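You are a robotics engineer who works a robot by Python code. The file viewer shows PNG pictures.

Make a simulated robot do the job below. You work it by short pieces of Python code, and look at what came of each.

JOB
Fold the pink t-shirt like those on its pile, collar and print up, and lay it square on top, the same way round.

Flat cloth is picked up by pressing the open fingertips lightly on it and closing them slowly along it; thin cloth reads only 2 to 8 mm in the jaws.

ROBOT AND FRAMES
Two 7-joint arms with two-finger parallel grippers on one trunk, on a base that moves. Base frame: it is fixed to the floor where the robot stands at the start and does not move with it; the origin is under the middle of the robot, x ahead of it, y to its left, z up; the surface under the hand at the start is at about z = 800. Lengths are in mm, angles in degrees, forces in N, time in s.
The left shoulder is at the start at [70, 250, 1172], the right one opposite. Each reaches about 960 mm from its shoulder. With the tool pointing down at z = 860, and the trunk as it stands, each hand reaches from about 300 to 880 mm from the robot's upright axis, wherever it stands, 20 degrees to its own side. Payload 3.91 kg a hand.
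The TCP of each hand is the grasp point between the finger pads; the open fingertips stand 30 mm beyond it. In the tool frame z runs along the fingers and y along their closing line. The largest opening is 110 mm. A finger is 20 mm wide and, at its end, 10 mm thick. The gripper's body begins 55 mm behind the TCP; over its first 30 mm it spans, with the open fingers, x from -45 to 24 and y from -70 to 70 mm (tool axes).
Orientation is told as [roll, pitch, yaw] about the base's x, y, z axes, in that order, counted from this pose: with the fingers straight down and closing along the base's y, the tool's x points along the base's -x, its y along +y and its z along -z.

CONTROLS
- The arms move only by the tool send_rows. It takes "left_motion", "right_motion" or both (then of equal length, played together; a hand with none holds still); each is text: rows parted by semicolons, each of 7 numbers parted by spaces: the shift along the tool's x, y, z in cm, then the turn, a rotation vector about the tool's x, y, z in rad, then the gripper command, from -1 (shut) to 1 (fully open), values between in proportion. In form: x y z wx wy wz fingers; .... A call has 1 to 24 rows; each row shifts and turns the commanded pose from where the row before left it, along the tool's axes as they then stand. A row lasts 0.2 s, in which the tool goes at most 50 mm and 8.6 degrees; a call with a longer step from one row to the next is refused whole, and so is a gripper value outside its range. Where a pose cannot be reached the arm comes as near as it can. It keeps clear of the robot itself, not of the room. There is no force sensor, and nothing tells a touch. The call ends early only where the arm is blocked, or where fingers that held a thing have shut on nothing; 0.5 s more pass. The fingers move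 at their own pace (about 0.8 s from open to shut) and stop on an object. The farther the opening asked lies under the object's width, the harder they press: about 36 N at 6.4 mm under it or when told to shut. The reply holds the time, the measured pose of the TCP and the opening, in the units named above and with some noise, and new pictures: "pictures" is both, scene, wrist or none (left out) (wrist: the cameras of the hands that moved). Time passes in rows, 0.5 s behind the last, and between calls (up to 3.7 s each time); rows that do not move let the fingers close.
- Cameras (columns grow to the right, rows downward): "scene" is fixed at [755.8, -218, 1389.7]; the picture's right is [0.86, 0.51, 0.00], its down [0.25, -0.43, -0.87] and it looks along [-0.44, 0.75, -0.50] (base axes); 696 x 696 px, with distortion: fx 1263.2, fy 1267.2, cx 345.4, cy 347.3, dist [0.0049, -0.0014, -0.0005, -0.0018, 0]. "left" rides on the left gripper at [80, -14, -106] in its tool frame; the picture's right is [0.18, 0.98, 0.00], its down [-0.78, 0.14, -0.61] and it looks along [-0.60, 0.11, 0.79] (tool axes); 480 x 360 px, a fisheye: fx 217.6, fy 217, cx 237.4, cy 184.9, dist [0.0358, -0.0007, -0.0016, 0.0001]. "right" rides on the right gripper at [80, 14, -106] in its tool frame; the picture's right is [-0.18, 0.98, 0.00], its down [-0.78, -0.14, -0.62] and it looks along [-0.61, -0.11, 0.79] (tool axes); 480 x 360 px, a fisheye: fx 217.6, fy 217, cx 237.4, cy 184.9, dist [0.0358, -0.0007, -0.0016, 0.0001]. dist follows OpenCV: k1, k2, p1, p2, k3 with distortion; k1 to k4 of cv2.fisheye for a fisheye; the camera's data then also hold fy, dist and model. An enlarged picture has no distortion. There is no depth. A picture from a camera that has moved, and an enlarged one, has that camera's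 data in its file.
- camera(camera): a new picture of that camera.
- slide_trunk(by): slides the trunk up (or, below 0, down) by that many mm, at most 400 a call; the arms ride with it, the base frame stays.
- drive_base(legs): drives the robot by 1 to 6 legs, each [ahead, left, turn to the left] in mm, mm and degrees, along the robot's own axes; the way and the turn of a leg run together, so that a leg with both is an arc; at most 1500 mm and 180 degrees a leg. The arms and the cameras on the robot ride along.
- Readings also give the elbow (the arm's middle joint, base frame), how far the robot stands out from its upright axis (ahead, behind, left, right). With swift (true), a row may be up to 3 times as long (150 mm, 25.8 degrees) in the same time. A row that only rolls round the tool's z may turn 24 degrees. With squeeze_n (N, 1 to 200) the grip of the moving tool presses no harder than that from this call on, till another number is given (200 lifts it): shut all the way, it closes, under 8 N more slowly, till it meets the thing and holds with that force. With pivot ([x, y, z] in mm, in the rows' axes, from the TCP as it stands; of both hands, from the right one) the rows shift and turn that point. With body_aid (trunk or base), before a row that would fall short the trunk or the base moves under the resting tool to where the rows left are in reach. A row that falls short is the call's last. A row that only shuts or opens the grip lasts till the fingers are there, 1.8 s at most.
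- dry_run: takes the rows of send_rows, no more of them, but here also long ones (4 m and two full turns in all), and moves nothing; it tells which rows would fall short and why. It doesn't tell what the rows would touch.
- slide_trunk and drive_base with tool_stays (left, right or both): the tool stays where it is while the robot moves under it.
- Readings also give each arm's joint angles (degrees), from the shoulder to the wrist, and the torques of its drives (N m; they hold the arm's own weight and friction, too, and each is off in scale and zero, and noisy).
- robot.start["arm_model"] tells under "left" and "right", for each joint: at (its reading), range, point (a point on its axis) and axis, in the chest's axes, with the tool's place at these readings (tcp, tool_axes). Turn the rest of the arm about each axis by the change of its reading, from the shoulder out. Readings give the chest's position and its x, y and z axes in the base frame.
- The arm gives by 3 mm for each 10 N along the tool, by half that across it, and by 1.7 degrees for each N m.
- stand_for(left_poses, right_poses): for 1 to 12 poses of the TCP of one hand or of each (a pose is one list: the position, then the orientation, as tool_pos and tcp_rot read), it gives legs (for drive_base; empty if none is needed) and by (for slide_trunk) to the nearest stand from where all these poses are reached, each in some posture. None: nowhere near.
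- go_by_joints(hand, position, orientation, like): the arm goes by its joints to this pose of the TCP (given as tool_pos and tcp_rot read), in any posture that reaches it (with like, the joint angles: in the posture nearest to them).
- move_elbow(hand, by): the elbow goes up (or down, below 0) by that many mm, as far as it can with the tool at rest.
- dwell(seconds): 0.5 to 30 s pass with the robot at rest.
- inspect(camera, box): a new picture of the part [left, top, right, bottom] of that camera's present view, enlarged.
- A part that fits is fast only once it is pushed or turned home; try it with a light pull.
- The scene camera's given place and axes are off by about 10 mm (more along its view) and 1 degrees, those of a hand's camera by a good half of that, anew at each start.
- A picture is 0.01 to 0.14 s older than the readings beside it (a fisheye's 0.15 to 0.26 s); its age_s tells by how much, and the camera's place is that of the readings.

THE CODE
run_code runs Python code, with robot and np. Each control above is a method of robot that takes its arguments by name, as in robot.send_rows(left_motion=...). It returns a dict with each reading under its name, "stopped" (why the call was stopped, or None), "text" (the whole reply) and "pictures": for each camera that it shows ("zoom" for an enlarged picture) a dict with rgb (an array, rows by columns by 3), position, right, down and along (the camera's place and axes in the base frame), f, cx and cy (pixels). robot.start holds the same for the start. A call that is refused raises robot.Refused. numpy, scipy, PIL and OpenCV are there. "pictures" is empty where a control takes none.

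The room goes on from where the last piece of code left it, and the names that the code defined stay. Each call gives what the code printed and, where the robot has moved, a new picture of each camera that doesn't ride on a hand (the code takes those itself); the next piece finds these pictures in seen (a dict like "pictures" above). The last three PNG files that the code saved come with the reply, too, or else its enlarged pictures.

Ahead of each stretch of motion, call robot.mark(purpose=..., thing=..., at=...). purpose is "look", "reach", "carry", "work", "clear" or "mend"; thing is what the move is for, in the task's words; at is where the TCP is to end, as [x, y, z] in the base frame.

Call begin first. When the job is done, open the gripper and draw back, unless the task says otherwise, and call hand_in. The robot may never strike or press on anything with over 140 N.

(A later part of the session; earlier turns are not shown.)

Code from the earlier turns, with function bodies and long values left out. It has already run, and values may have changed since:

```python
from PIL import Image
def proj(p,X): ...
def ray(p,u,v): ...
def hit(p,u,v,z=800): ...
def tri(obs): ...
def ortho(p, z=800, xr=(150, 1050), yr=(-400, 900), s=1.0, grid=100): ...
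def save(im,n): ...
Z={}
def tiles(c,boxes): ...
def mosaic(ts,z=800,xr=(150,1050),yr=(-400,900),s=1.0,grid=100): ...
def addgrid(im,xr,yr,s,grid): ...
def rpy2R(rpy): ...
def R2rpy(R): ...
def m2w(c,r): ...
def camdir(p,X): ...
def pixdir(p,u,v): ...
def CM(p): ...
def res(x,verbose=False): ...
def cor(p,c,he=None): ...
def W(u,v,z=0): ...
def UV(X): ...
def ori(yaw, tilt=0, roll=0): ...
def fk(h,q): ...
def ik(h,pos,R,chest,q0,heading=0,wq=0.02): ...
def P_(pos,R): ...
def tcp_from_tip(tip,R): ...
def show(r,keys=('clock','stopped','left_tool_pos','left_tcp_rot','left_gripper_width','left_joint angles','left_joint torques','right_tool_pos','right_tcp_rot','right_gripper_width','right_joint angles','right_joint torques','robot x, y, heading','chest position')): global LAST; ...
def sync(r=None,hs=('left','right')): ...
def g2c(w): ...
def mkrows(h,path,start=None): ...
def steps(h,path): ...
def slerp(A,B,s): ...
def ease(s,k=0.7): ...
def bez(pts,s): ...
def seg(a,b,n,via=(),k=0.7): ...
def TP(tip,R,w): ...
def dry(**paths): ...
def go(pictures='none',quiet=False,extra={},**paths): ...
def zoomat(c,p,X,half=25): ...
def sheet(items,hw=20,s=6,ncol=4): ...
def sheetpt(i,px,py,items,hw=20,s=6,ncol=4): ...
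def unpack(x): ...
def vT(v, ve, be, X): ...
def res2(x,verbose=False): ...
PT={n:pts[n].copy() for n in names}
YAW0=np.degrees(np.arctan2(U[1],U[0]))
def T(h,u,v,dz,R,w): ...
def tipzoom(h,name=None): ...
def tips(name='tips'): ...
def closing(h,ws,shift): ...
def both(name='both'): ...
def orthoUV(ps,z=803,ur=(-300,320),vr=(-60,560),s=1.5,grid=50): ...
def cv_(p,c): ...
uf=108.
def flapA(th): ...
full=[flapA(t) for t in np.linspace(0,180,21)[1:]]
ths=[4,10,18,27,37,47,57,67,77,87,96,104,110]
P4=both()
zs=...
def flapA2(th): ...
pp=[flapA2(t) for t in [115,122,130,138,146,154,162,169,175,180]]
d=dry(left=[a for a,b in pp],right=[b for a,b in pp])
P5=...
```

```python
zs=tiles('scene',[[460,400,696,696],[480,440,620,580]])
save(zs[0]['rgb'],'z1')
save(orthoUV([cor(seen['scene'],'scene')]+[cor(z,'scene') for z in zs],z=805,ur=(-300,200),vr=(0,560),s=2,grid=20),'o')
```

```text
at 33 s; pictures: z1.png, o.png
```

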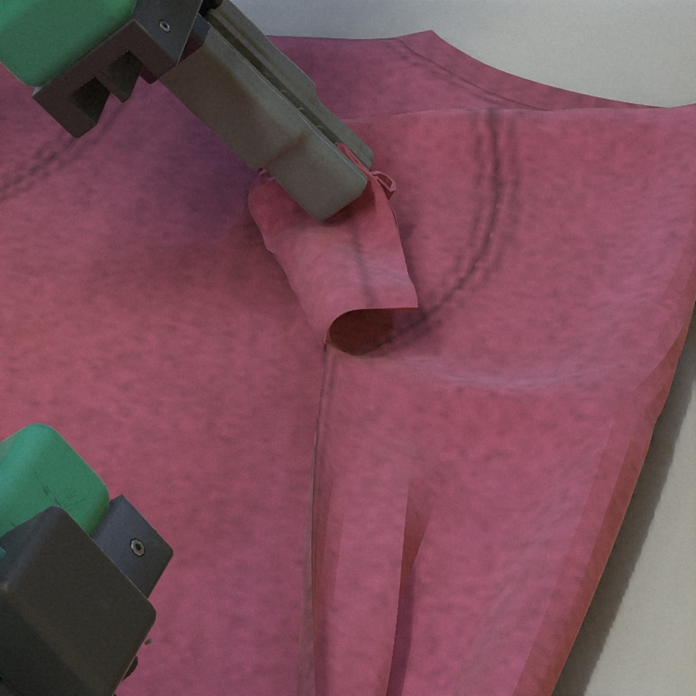

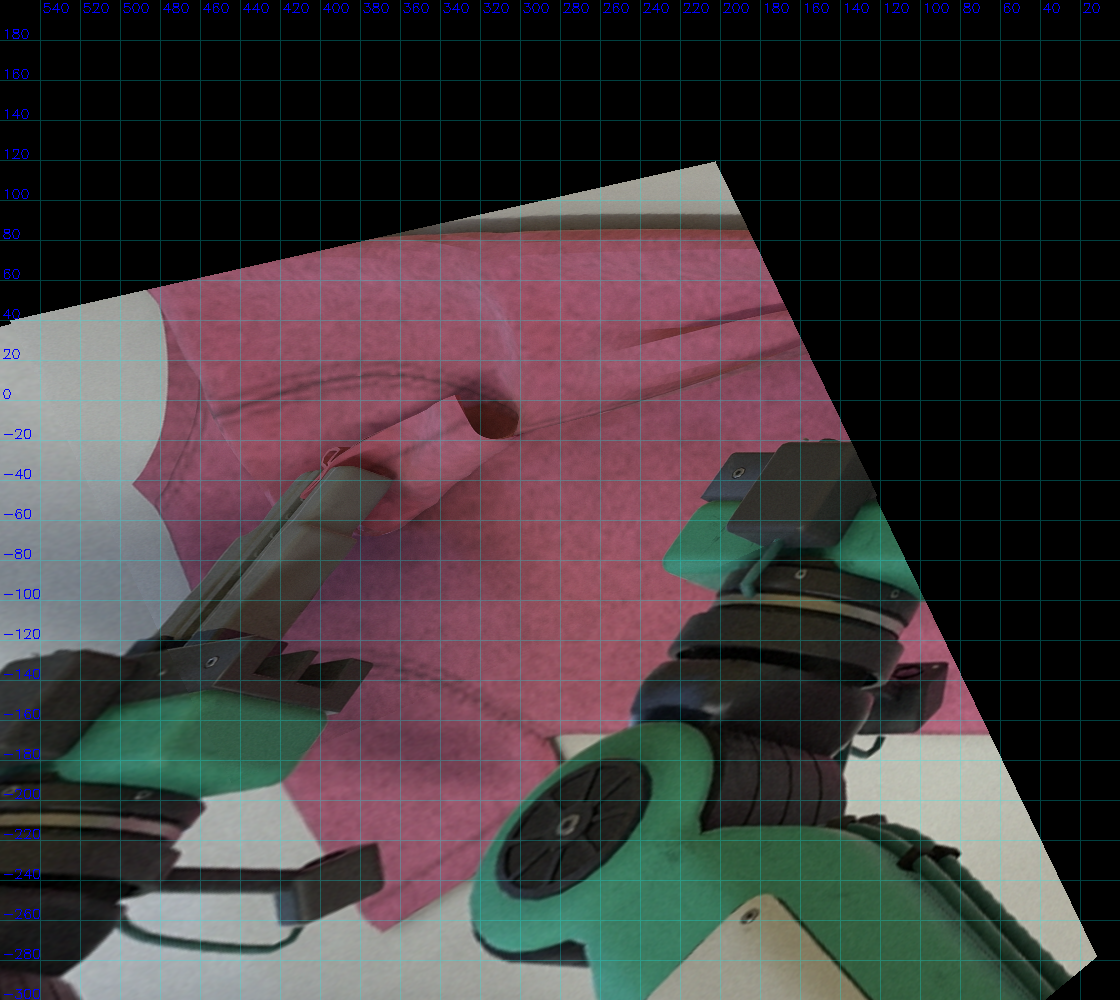

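```python
zs=tiles('right',[[160,100,260,180],[220,90,380,190]]); zl=tiles('left',[[0,90,150,170],[250,110,400,200]])
save(np.vstack([np.hstack([z['rgb'][::-1,::-1] for z in zs]),np.hstack([z['rgb'][::-1,::-1] for z in zl])]),'z1')
p=cv_(P5['right'],'right'); print(UV(p['position']))
for uv in [(1168,276),(1157,247),(1000,163),(900,93),(1290,280),(1500,252),(1670,228)]:
    print(uv,[UV(hit(p,(uv[0]-840)/1.75,uv[1]/1.75,z)).round(0) for z in (802,808,814)])
p=cv_(P4['right'],'right'); print(UV(p['position']))
for uv in [(1143,170),(1100,80),(1070,10)]:
    print(uv,[UV(hit(p,(uv[0]-840)/1.75,uv[1]/1.75,z)).round(0) for z in (803,)])
```

```text
[-100.04   60.1   856.39]
(1168, 276) [array([134., -16., 802.]), array([108.,  -8., 808.]), array([ 82.,   1., 814.])]
(1157, 247) [array([ 69.,   1., 802.]), array([ 50.,   8., 808.]), array([ 31.,  14., 814.])]
(1000, 163) [array([-32.,  -6., 802.]), array([-39.,   1., 808.]), array([-47.,   9., 814.])]
(900, 93) [array([-67.,  -3., 802.]), array([-70.,   4., 808.]), array([-74.,  11., 814.])]
(1290, 280) [array([224.,  62., 802.]), array([188.,  62., 808.]), array([152.,  62., 814.])]
(1500, 252) [array([218., 259., 802.]), array([183., 237., 808.]), array([148., 215., 814.])]
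(1670, 228) [array([169., 461., 802.]), array([140., 417., 808.]), array([110., 373., 814.])]
[-31.52  62.23 957.3 ]
(1143, 170) [array([ 71.,   3., 803.])]
(1100, 80) [array([ 20.,   2., 803.])]
(1070, 10) [array([-13.,   2., 803.])]
at 33 s; pictures: z1.png
```

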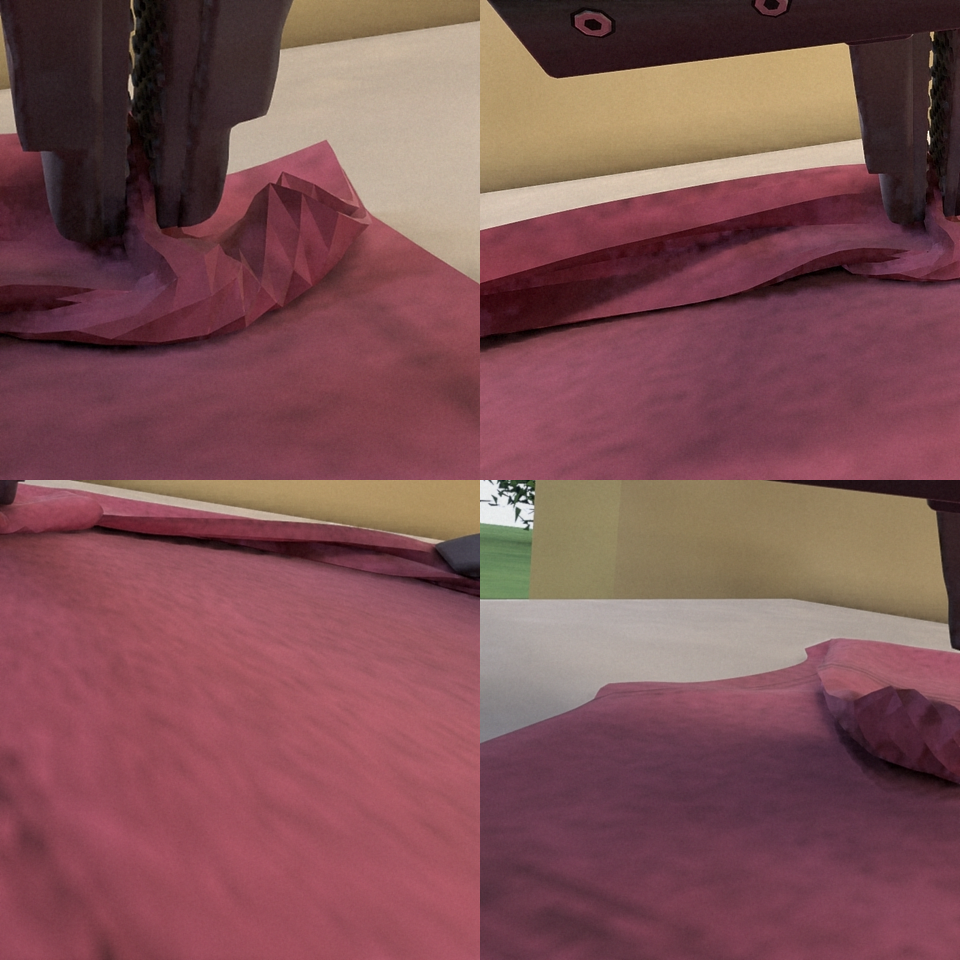

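```python
from scipy.interpolate import CubicSpline
def spl(pts,n,k=0.5,ts=None):
    pts=np.array(pts,float)
    if ts is None: ts=np.linspace(0,1,len(pts))
    cs=CubicSpline(ts,pts,bc_type='natural'); return [cs(ease(i/n,k)) for i in range(1,n+1)]
# u, v, dz, yaw, tilt
Lk=[(-31,355,21,10,48),(-8,355,80,4,48),(50,356,128,-4,48),(105,357,140,-8,48),(132,357,134,-10,48)]
Rk=[(53,45,20,0,48),(66,45,46,0,48),(92,45,64,0,48),(116,45,62,0,48),(130,45,54,0,48)]
def mk(h,ks,w=0): return [T(h,k[0],k[1],k[2],ori(YAW0+k[3],k[4]),k[5] if len(k)>5 else w) for k in ks]
pl=mk('left',spl(Lk,11)); pr=mk('right',spl(Rk,11))
d=dry(left=pl,right=pr)
if 'every row' in d['text']:
    robot.mark(purpose='mend',thing='far fold of the pink t-shirt, laid too far in',at=[float(v) for v in pl[-1][0]])
    r=go(left=pl,right=pr); P6=both()
    zs=tiles('scene',[[460,400,696,696]]); save(zs[0]['rgb'],'z1')
    save(orthoUV([cor(zs[0],'scene')],z=803,ur=(-100,200),vr=(100,560),s=2,grid=20),'o')
```

```text
DRY {'left': (np.float64(35.5), np.float64(3.8)), 'right': (np.float64(14.8), 0)} every row is in reach
clock 35.4
stopped None
left pos [641.8, 547.4, 960.1] err [-0.3  0.5  0.7] [-0.  -0.1 -0.2] w 3.6 
   q [90.6, 35.0, -103.2, 108.8, 36.7, -64.6, 83.9] tau [17.09, -0.63, 9.52, -0.03, -0.43, -0.03, 0.07]
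right pos [651.1, 226.7, 869.4] err [-0.4 -0.9  0. ] [ 0.3 -0.1 -0.1] w 3.6 
   q [80.9, 46.7, -104.8, 106.7, -154.2, 55.7, -95.2] tau [21.95, 0.83, 9.34, 1.23, -0.61, 0.1, 0.18]
at 36 s; pictures: scene, both.png, z1.png, o.png
```

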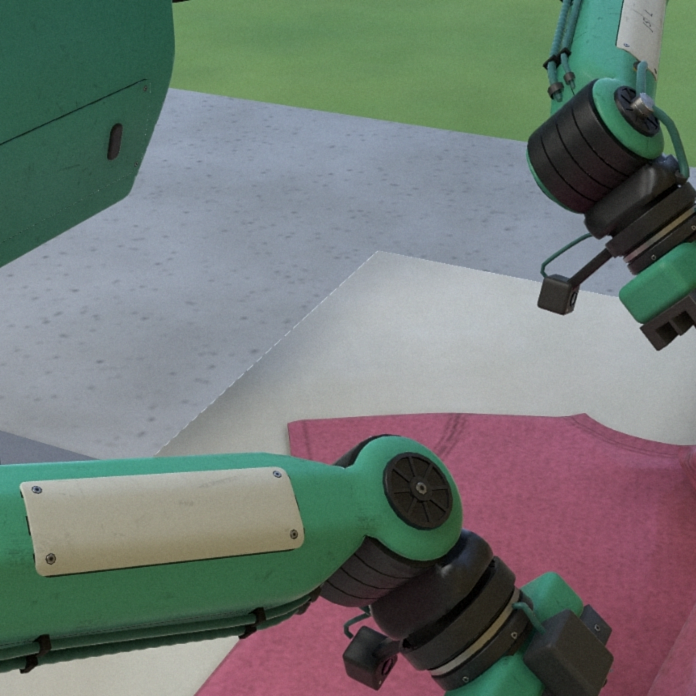

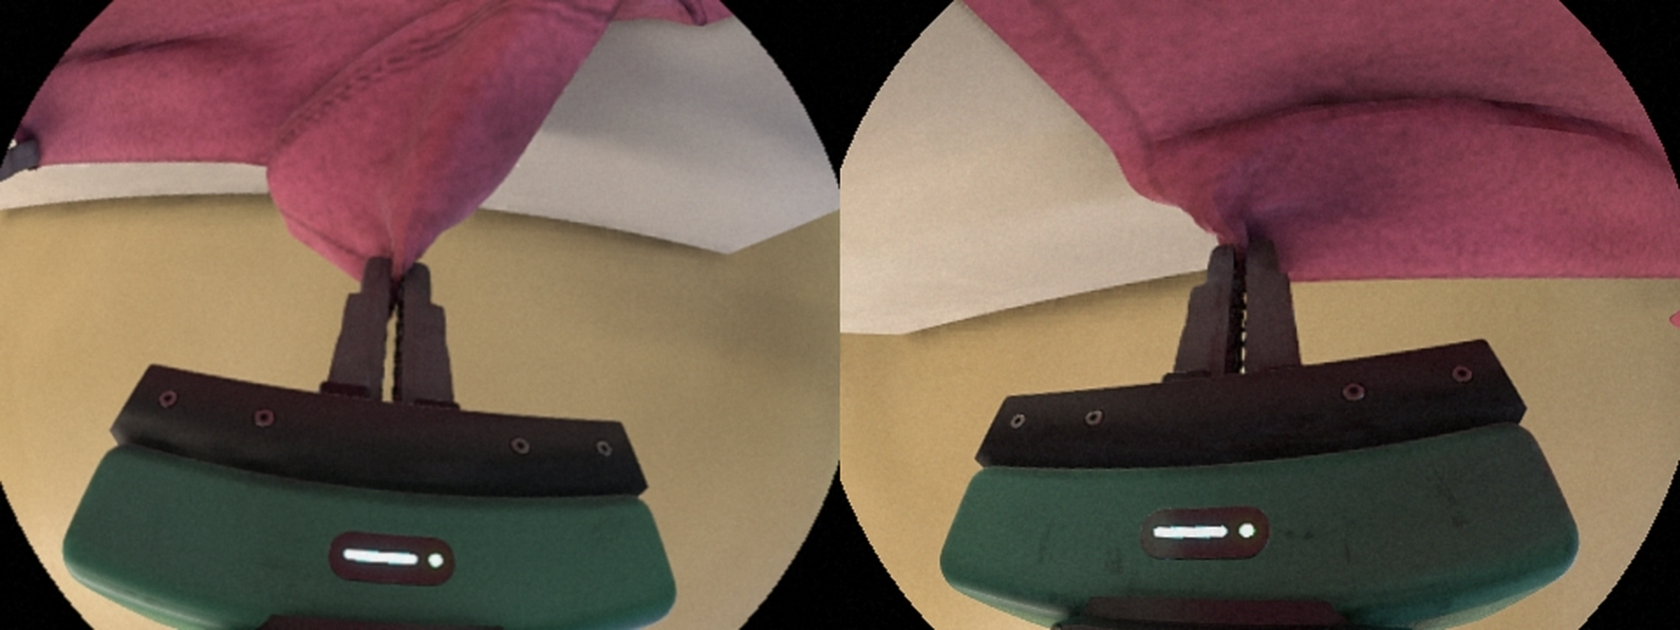

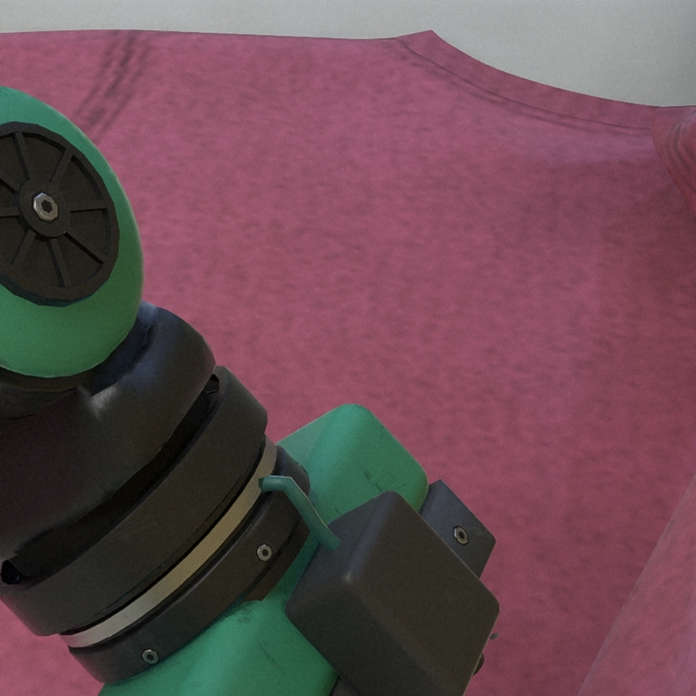

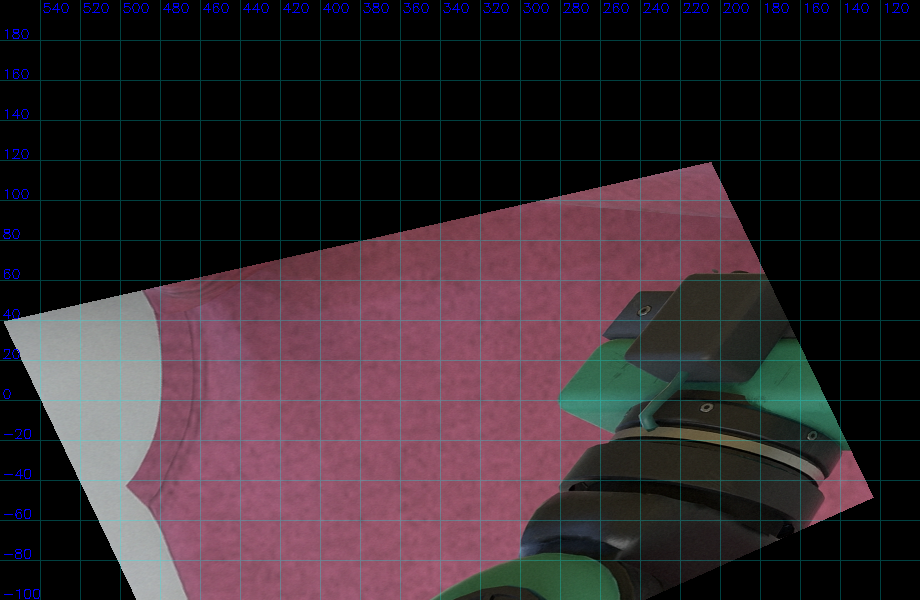

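```python
Lk=[(132,357,134,-10,48),(95,359,122,-4,50),(55,361,94,3,52),(26,362,60,9,54),(12,362,29,12,55)]
Rk=[(130,45,54,0,48),(120,45,50,0,50),(110,45,44,0,52),(102,45,36,0,54),(97,45,28,0,55)]
pl=mk('left',spl(Lk,10)); pr=mk('right',spl(Rk,10))
d=dry(left=pl,right=pr)
if 'every row' in d['text']:
    robot.mark(purpose='work',thing='fold the far side of the pink t-shirt in',at=[float(v) for v in pl[-1][0]])
    r=go(left=pl,right=pr); P7=both()
    zs=tiles('scene',[[460,400,696,696]]); save(zs[0]['rgb'],'z1')
    save(orthoUV([cor(zs[0],'scene')],z=805,ur=(-100,200),vr=(100,560),s=2,grid=20),'o')
```

```text
DRY {'left': (np.float64(26.1), np.float64(3.8)), 'right': (np.float64(6.5), np.float64(1.1))} right hand would fall short: row 6, 7, 9 (row 6: joint 5 at its end (1 is at the shoulder); short by 6.0 mm and 1.0 degrees; another posture of the arm reaches the last pose; with body_aid the robot looks for a place from which the rows are in reach)
at 36 s; pictures: scene
```

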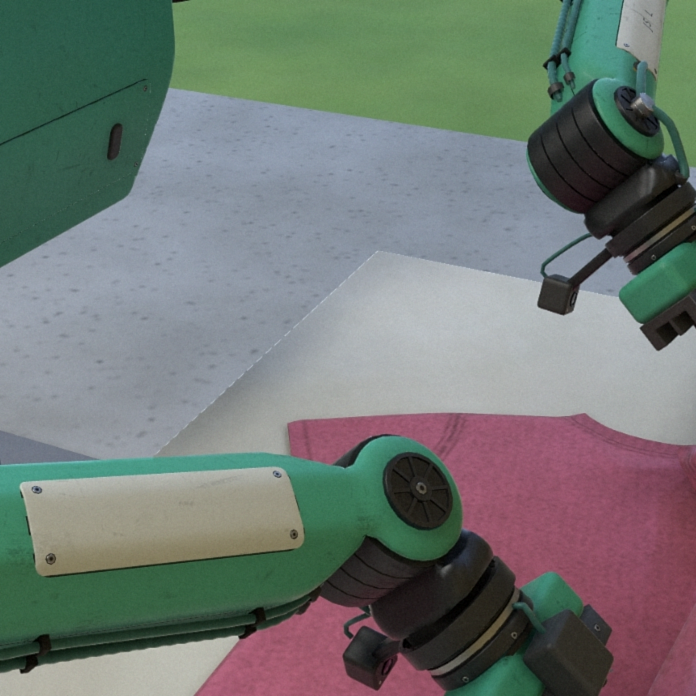

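```python
Rk=[(130,45,54,0,48),(120,45,50,0,49),(110,45,44,0,49.5),(102,45,36,0,50),(96,45,28,0,50)]
pr=mk('right',spl(Rk,10))
d=dry(left=pl,right=pr)
if 'every row' in d['text']:
    robot.mark(purpose='work',thing='fold the far side of the pink t-shirt in',at=[float(v) for v in pl[-1][0]])
    r=go(left=pl,right=pr); P7=both()
    zs=tiles('scene',[[460,400,696,696]]); save(zs[0]['rgb'],'z1')
    save(orthoUV([cor(zs[0],'scene')],z=805,ur=(-100,200),vr=(100,560),s=2,grid=20),'o')
```

```text
DRY {'left': (np.float64(26.1), np.float64(3.8)), 'right': (np.float64(6.1), np.float64(0.4))} every row is in reach
clock 38.5
stopped None
left pos [520.5, 535.2, 852.4] err [-0.  -0.2  0.9] [ 0.   0.3 -0.1] w 3.6 
   q [75.8, 25.6, -109.9, 117.6, 15.9, -98.1, 116.2] tau [14.88, 0.09, 7.51, 3.66, -0.43, -0.38, 0.05]
right pos [616.6, 224.4, 843.1] err [-0.3 -1.1  0.5] [0.2 0.3 0. ] w 3.6 
   q [76.5, 48.6, -105.3, 110.9, -163.0, 57.5, -90.0] tau [21.46, 2.56, 8.66, 2.15, -0.46, 0.03, 0.17]
at 39 s; pictures: scene, both.png, z1.png, o.png
```

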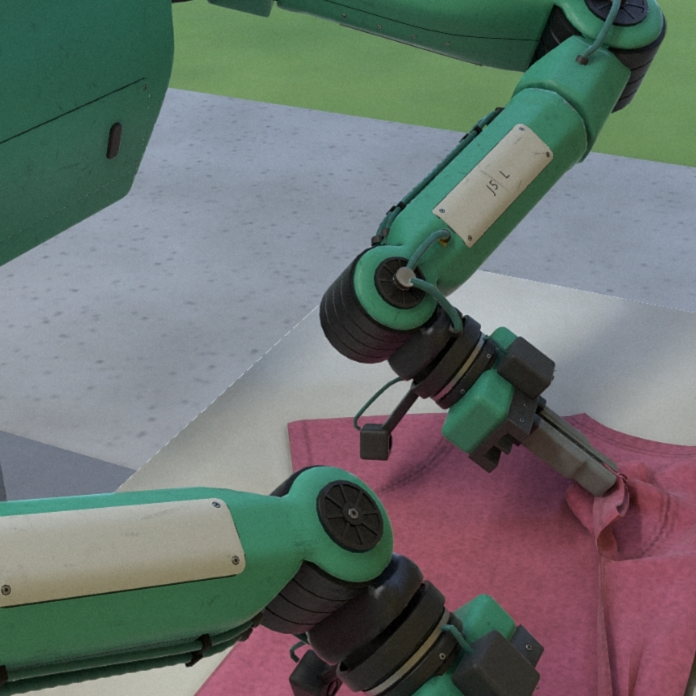

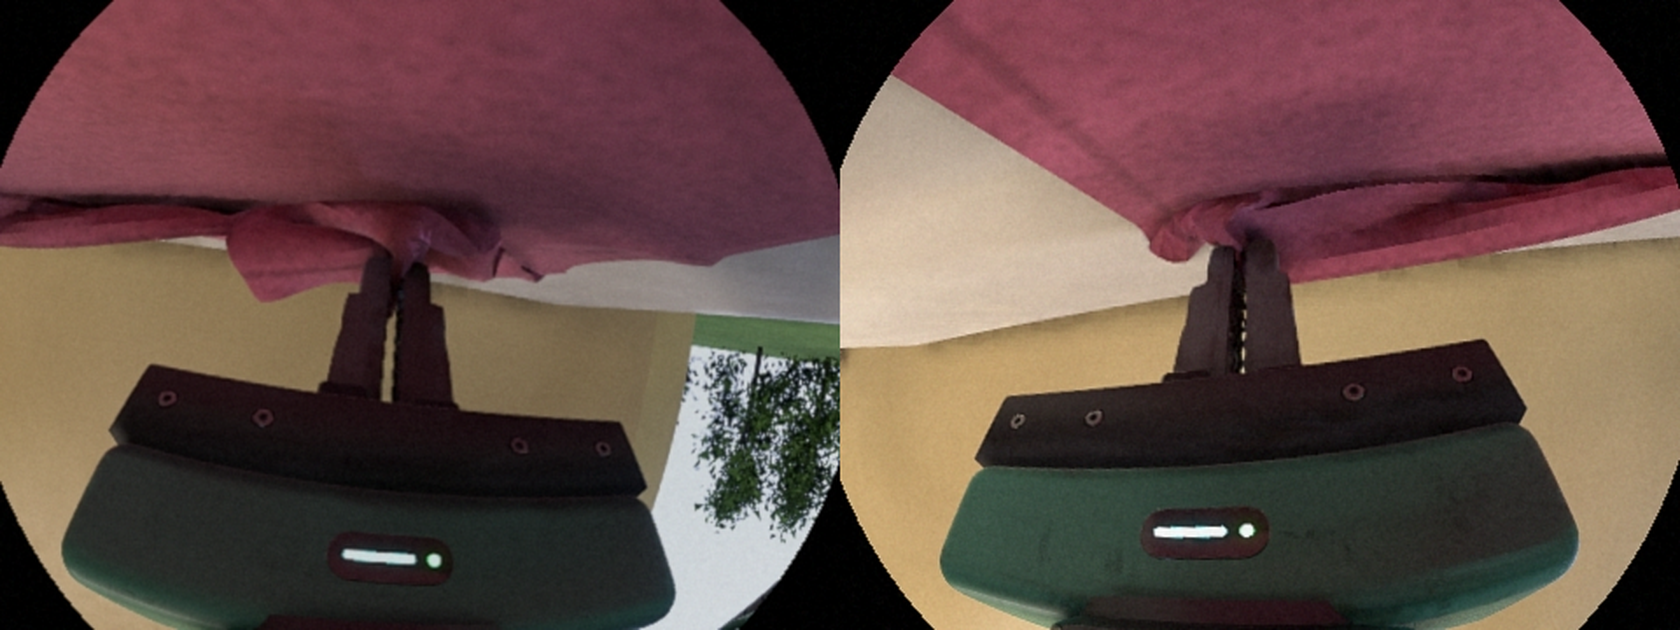

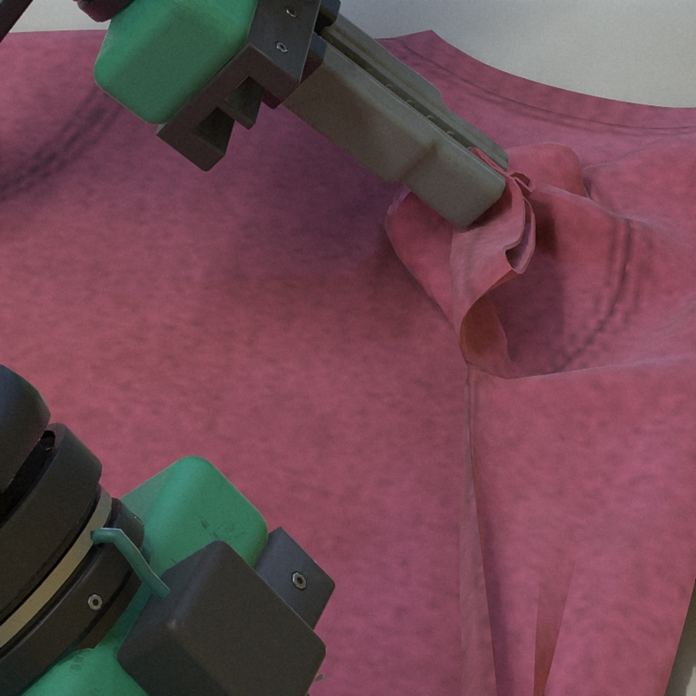

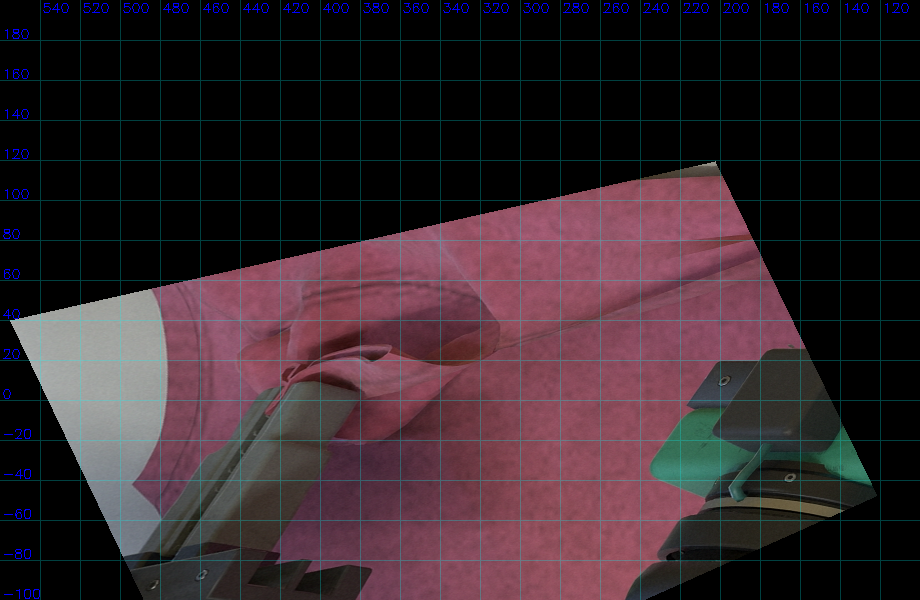

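```python
Lk=[(8,362,30,12,55,0),(3,362,31,12,55,0),(-4,362,32,12,55,26),(-14,362,34,12,55,36),(-28,362,40,12,54,42),(-46,362,52,13,50,42),(-66,361,70,14,44,42),(-86,360,92,16,37,42),(-104,359,114,18,30,42),(-118,358,132,20,23,42),(-128,357,144,21,18,42),(-132,357,150,22,15,42)]
Rk=[(92,45,29,0,50,0),(87,45,30,0,49.5,0),(80,45,31,0,49,26),(70,44,32,0,48,36),(56,43,37,0,46,42),(36,42,48,0,42,42),(12,40,66,0,36,42),(-12,38,88,0,30,42),(-34,36,110,0,24,42),(-52,35,128,0,18,42),(-64,34,142,0,13,42),(-70,33,150,0,10,42)]
pl=mk('left',Lk); pr=mk('right',Rk)
d=dry(left=pl,right=pr)
if 'every row' in d['text']:
    robot.mark(purpose='clear',thing='far side of the pink t-shirt',at=[float(v) for v in pl[-1][0]])
    r=go(left=pl,right=pr); P8=both()
    save(np.hstack([orthoUV([cv_(P8[c],c)],z=806,ur=(-300,200),vr=(-60,560),s=1.4,grid=50) for c in P8]),'o')
```

```text
DRY {'left': (np.float64(29.8), np.float64(7.3)), 'right': (np.float64(32.0), np.float64(6.0))} every row is in reach
clock 42.0
stopped None
left pos [394.0, 524.9, 984.5] err [0.2 0.2 0.2] [ 0.1  0.2 -0. ] w 42.1 
   q [90.9, 29.6, -91.1, 130.9, 77.9, -97.9, 125.3] tau [13.66, -0.1, 7.53, -1.02, -0.04, -0.05, 0.0]
right pos [468.7, 202.8, 975.6] err [-1.  -1.5  0.8] [0.3 0.  0.2] w 42.5 
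   q [98.1, 57.3, -100.5, 125.9, -98.0, 80.0, -113.5] tau [17.85, -2.23, 8.21, -0.74, -0.16, 0.03, 0.21]
at 42 s; pictures: scene, both.png, o.png
```

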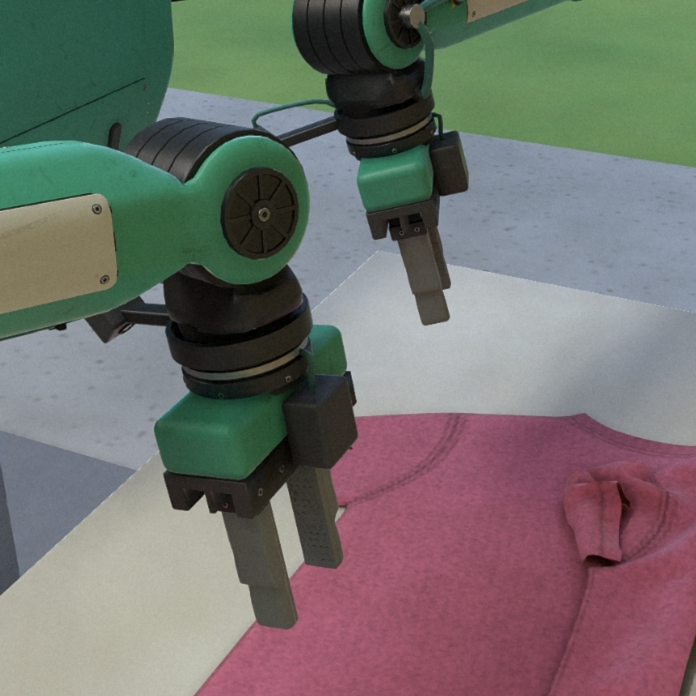

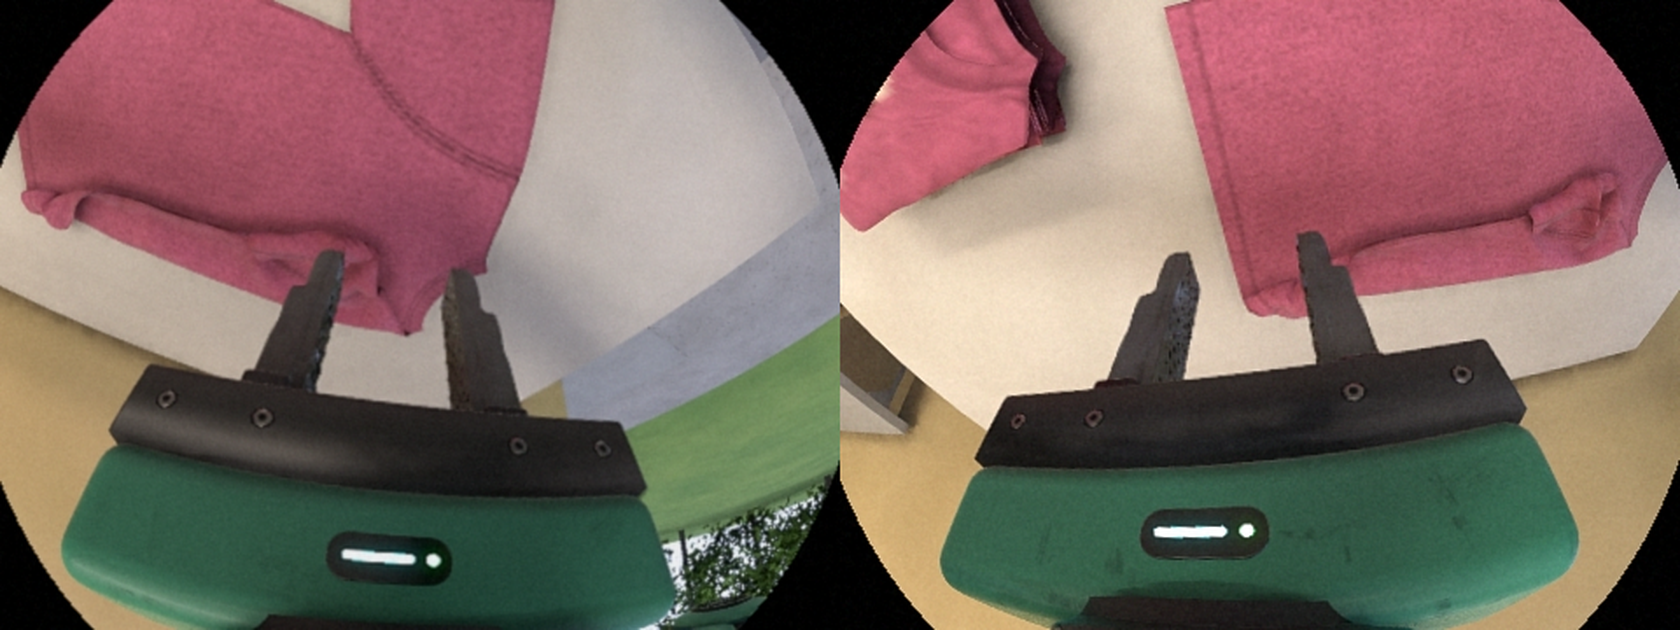

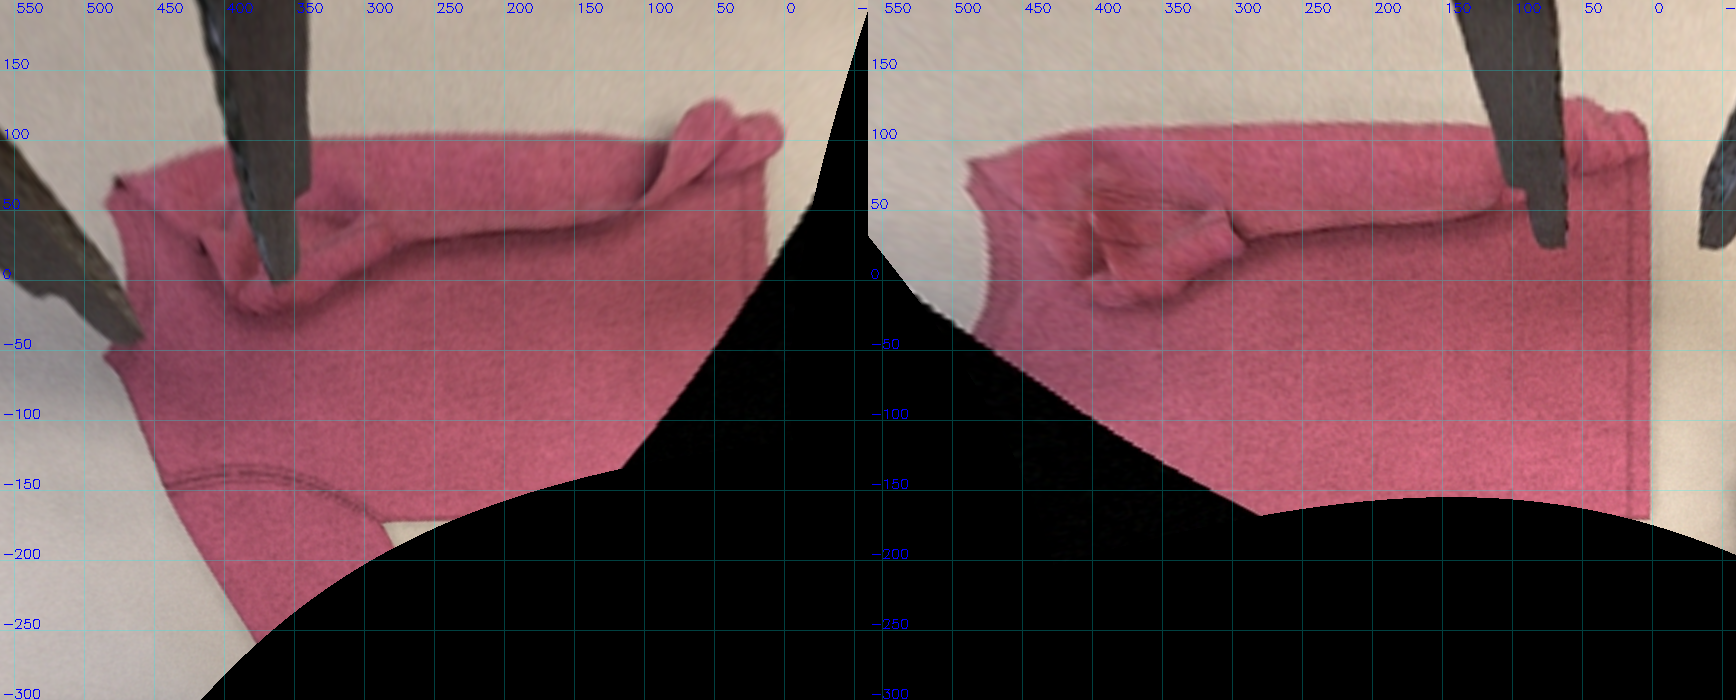

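```python
a=tiles('scene',[[540,440,696,596]])[0]; save(a['rgb'],'z1')
b=tiles('right',[[215,130,295,200],[380,85,460,165]]); c=tiles('left',[[0,85,75,150],[130,115,240,200]])
Z['h8r'],Z['s8r'],Z['h8l'],Z['s8l'],Z['s8s']=b[0],b[1],c[0],c[1],a
Image.fromarray(np.hstack([z['rgb'][::-1,::-1] for z in (c[0],b[0])])).resize((1600,800),Image.LANCZOS).save('z2.png')
Image.fromarray(np.hstack([z['rgb'][::-1,::-1] for z in (c[1],b[1])])).resize((1600,800),Image.LANCZOS).save('z3.png')
```

```text
at 42 s; pictures: z1.png, z2.png, z3.png
```

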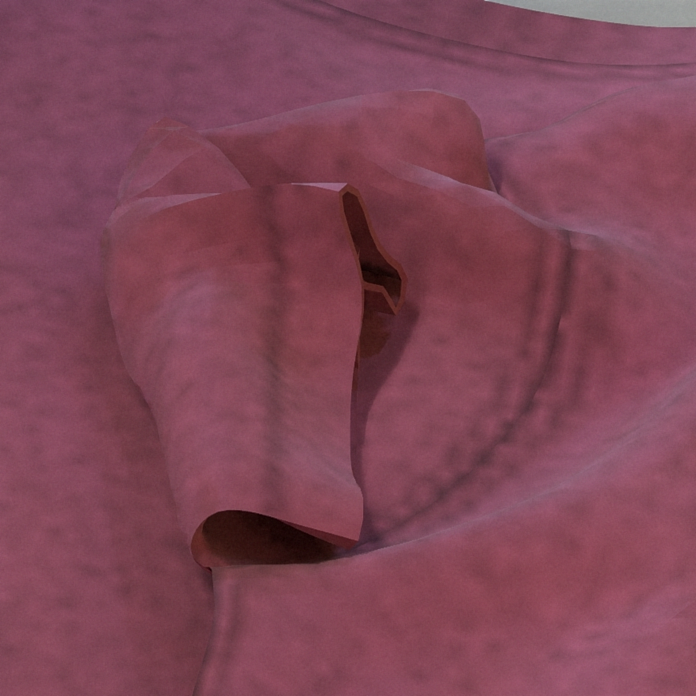

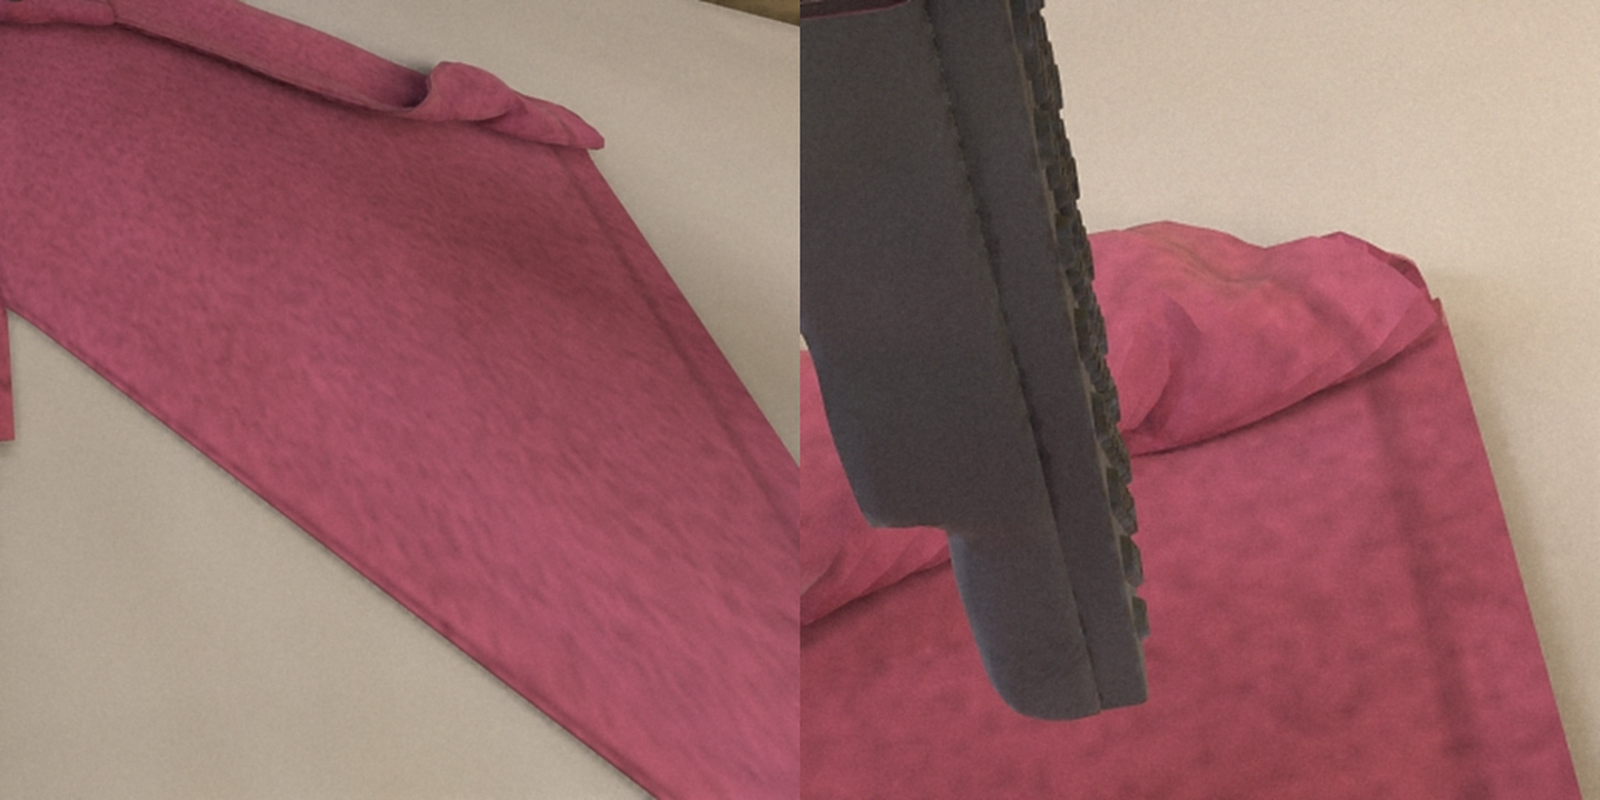

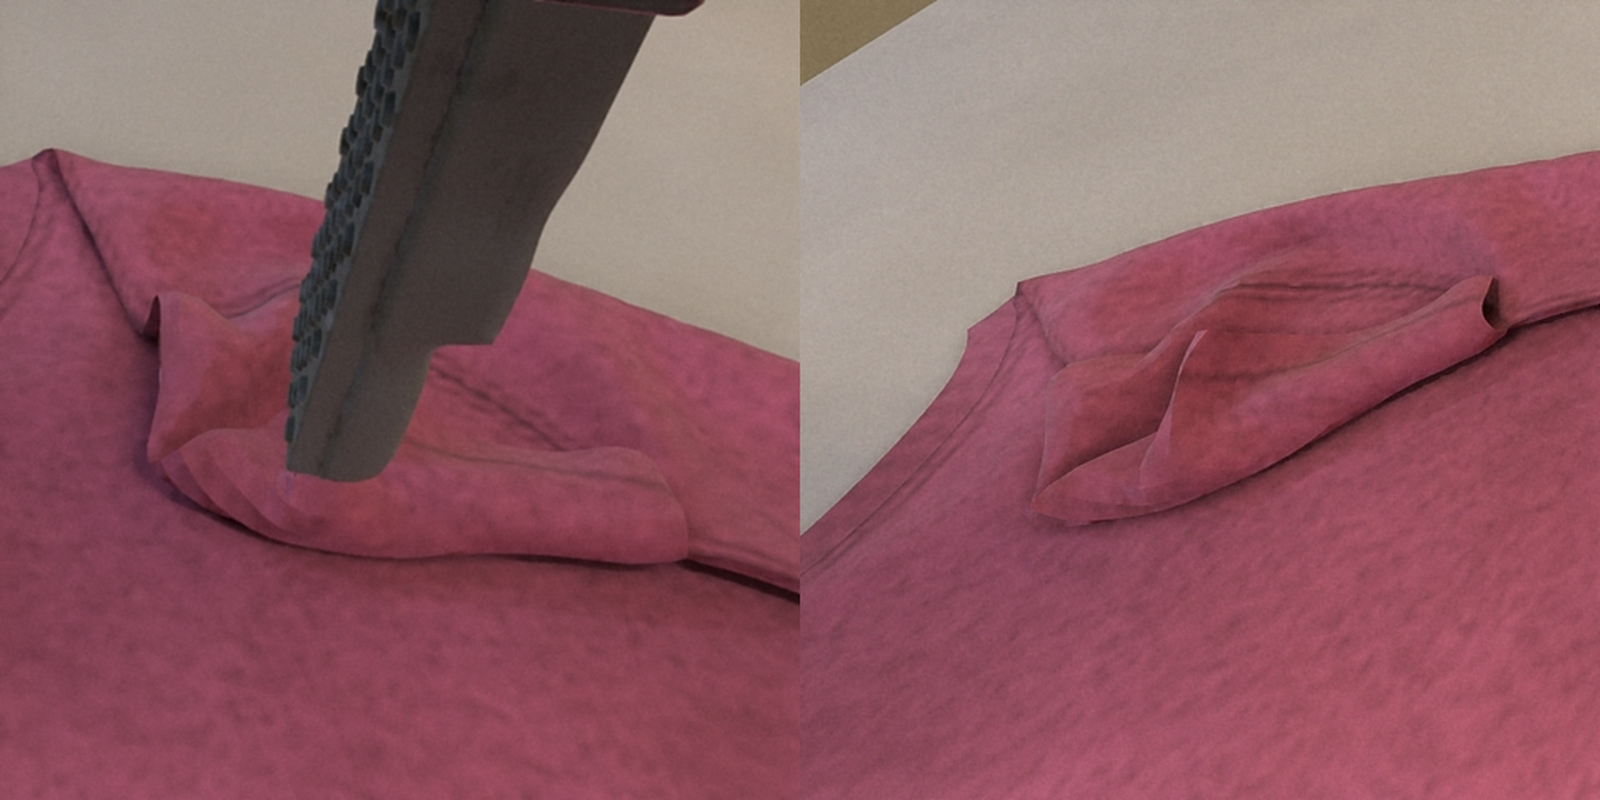

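```python
zs=tiles('scene',[[270,400,370,520],[540,380,620,460],[380,260,480,360],[240,540,360,660]])
save(np.vstack([np.hstack([z['rgb'] for z in zs[:2]]),np.hstack([z['rgb'] for z in zs[2:]])]),'z1'); ZS8=zs
K8=dict(hemN=W(-169,0,803),pitN=W(-170.5,287,802),colN=W(-43.2,496.4,803),slNu=W(-267.5,373.1,803),pcF=PT['pcF'],pcN=PT['pcN'],tFL=PT['tFL'],tNL=PT['tNL'])
items=[];ZI=[]
for c,ns in (('left',['hemN','pitN','colN','slNu','tFL','pcF']),('right',['hemN','pitN','colN','pcF','pcN','tFL'])):
    for n in ns:
        u,v=proj(cor(P8[c],c),K8[n]); print(c,n,round(u),round(v))
        z=zoomat(c,P8[c],K8[n],35); items.append((c+n,cor(z,c),K8[n])); ZI.append((c,n,z))
save(sheet(items,hw=24,s=5),'sheet')
```

```text
left hemN 10 -41
left pitN 197 12
left colN 276 155
left slNu 315 -14
left tFL 250 252
left pcF -10000 -10000
right hemN 182 9
right pitN 414 2
right colN 476 91
right pcF 112 38
right pcN 77 -53
right tFL 454 200
at 42 s; pictures: z1.png, sheet.png
```

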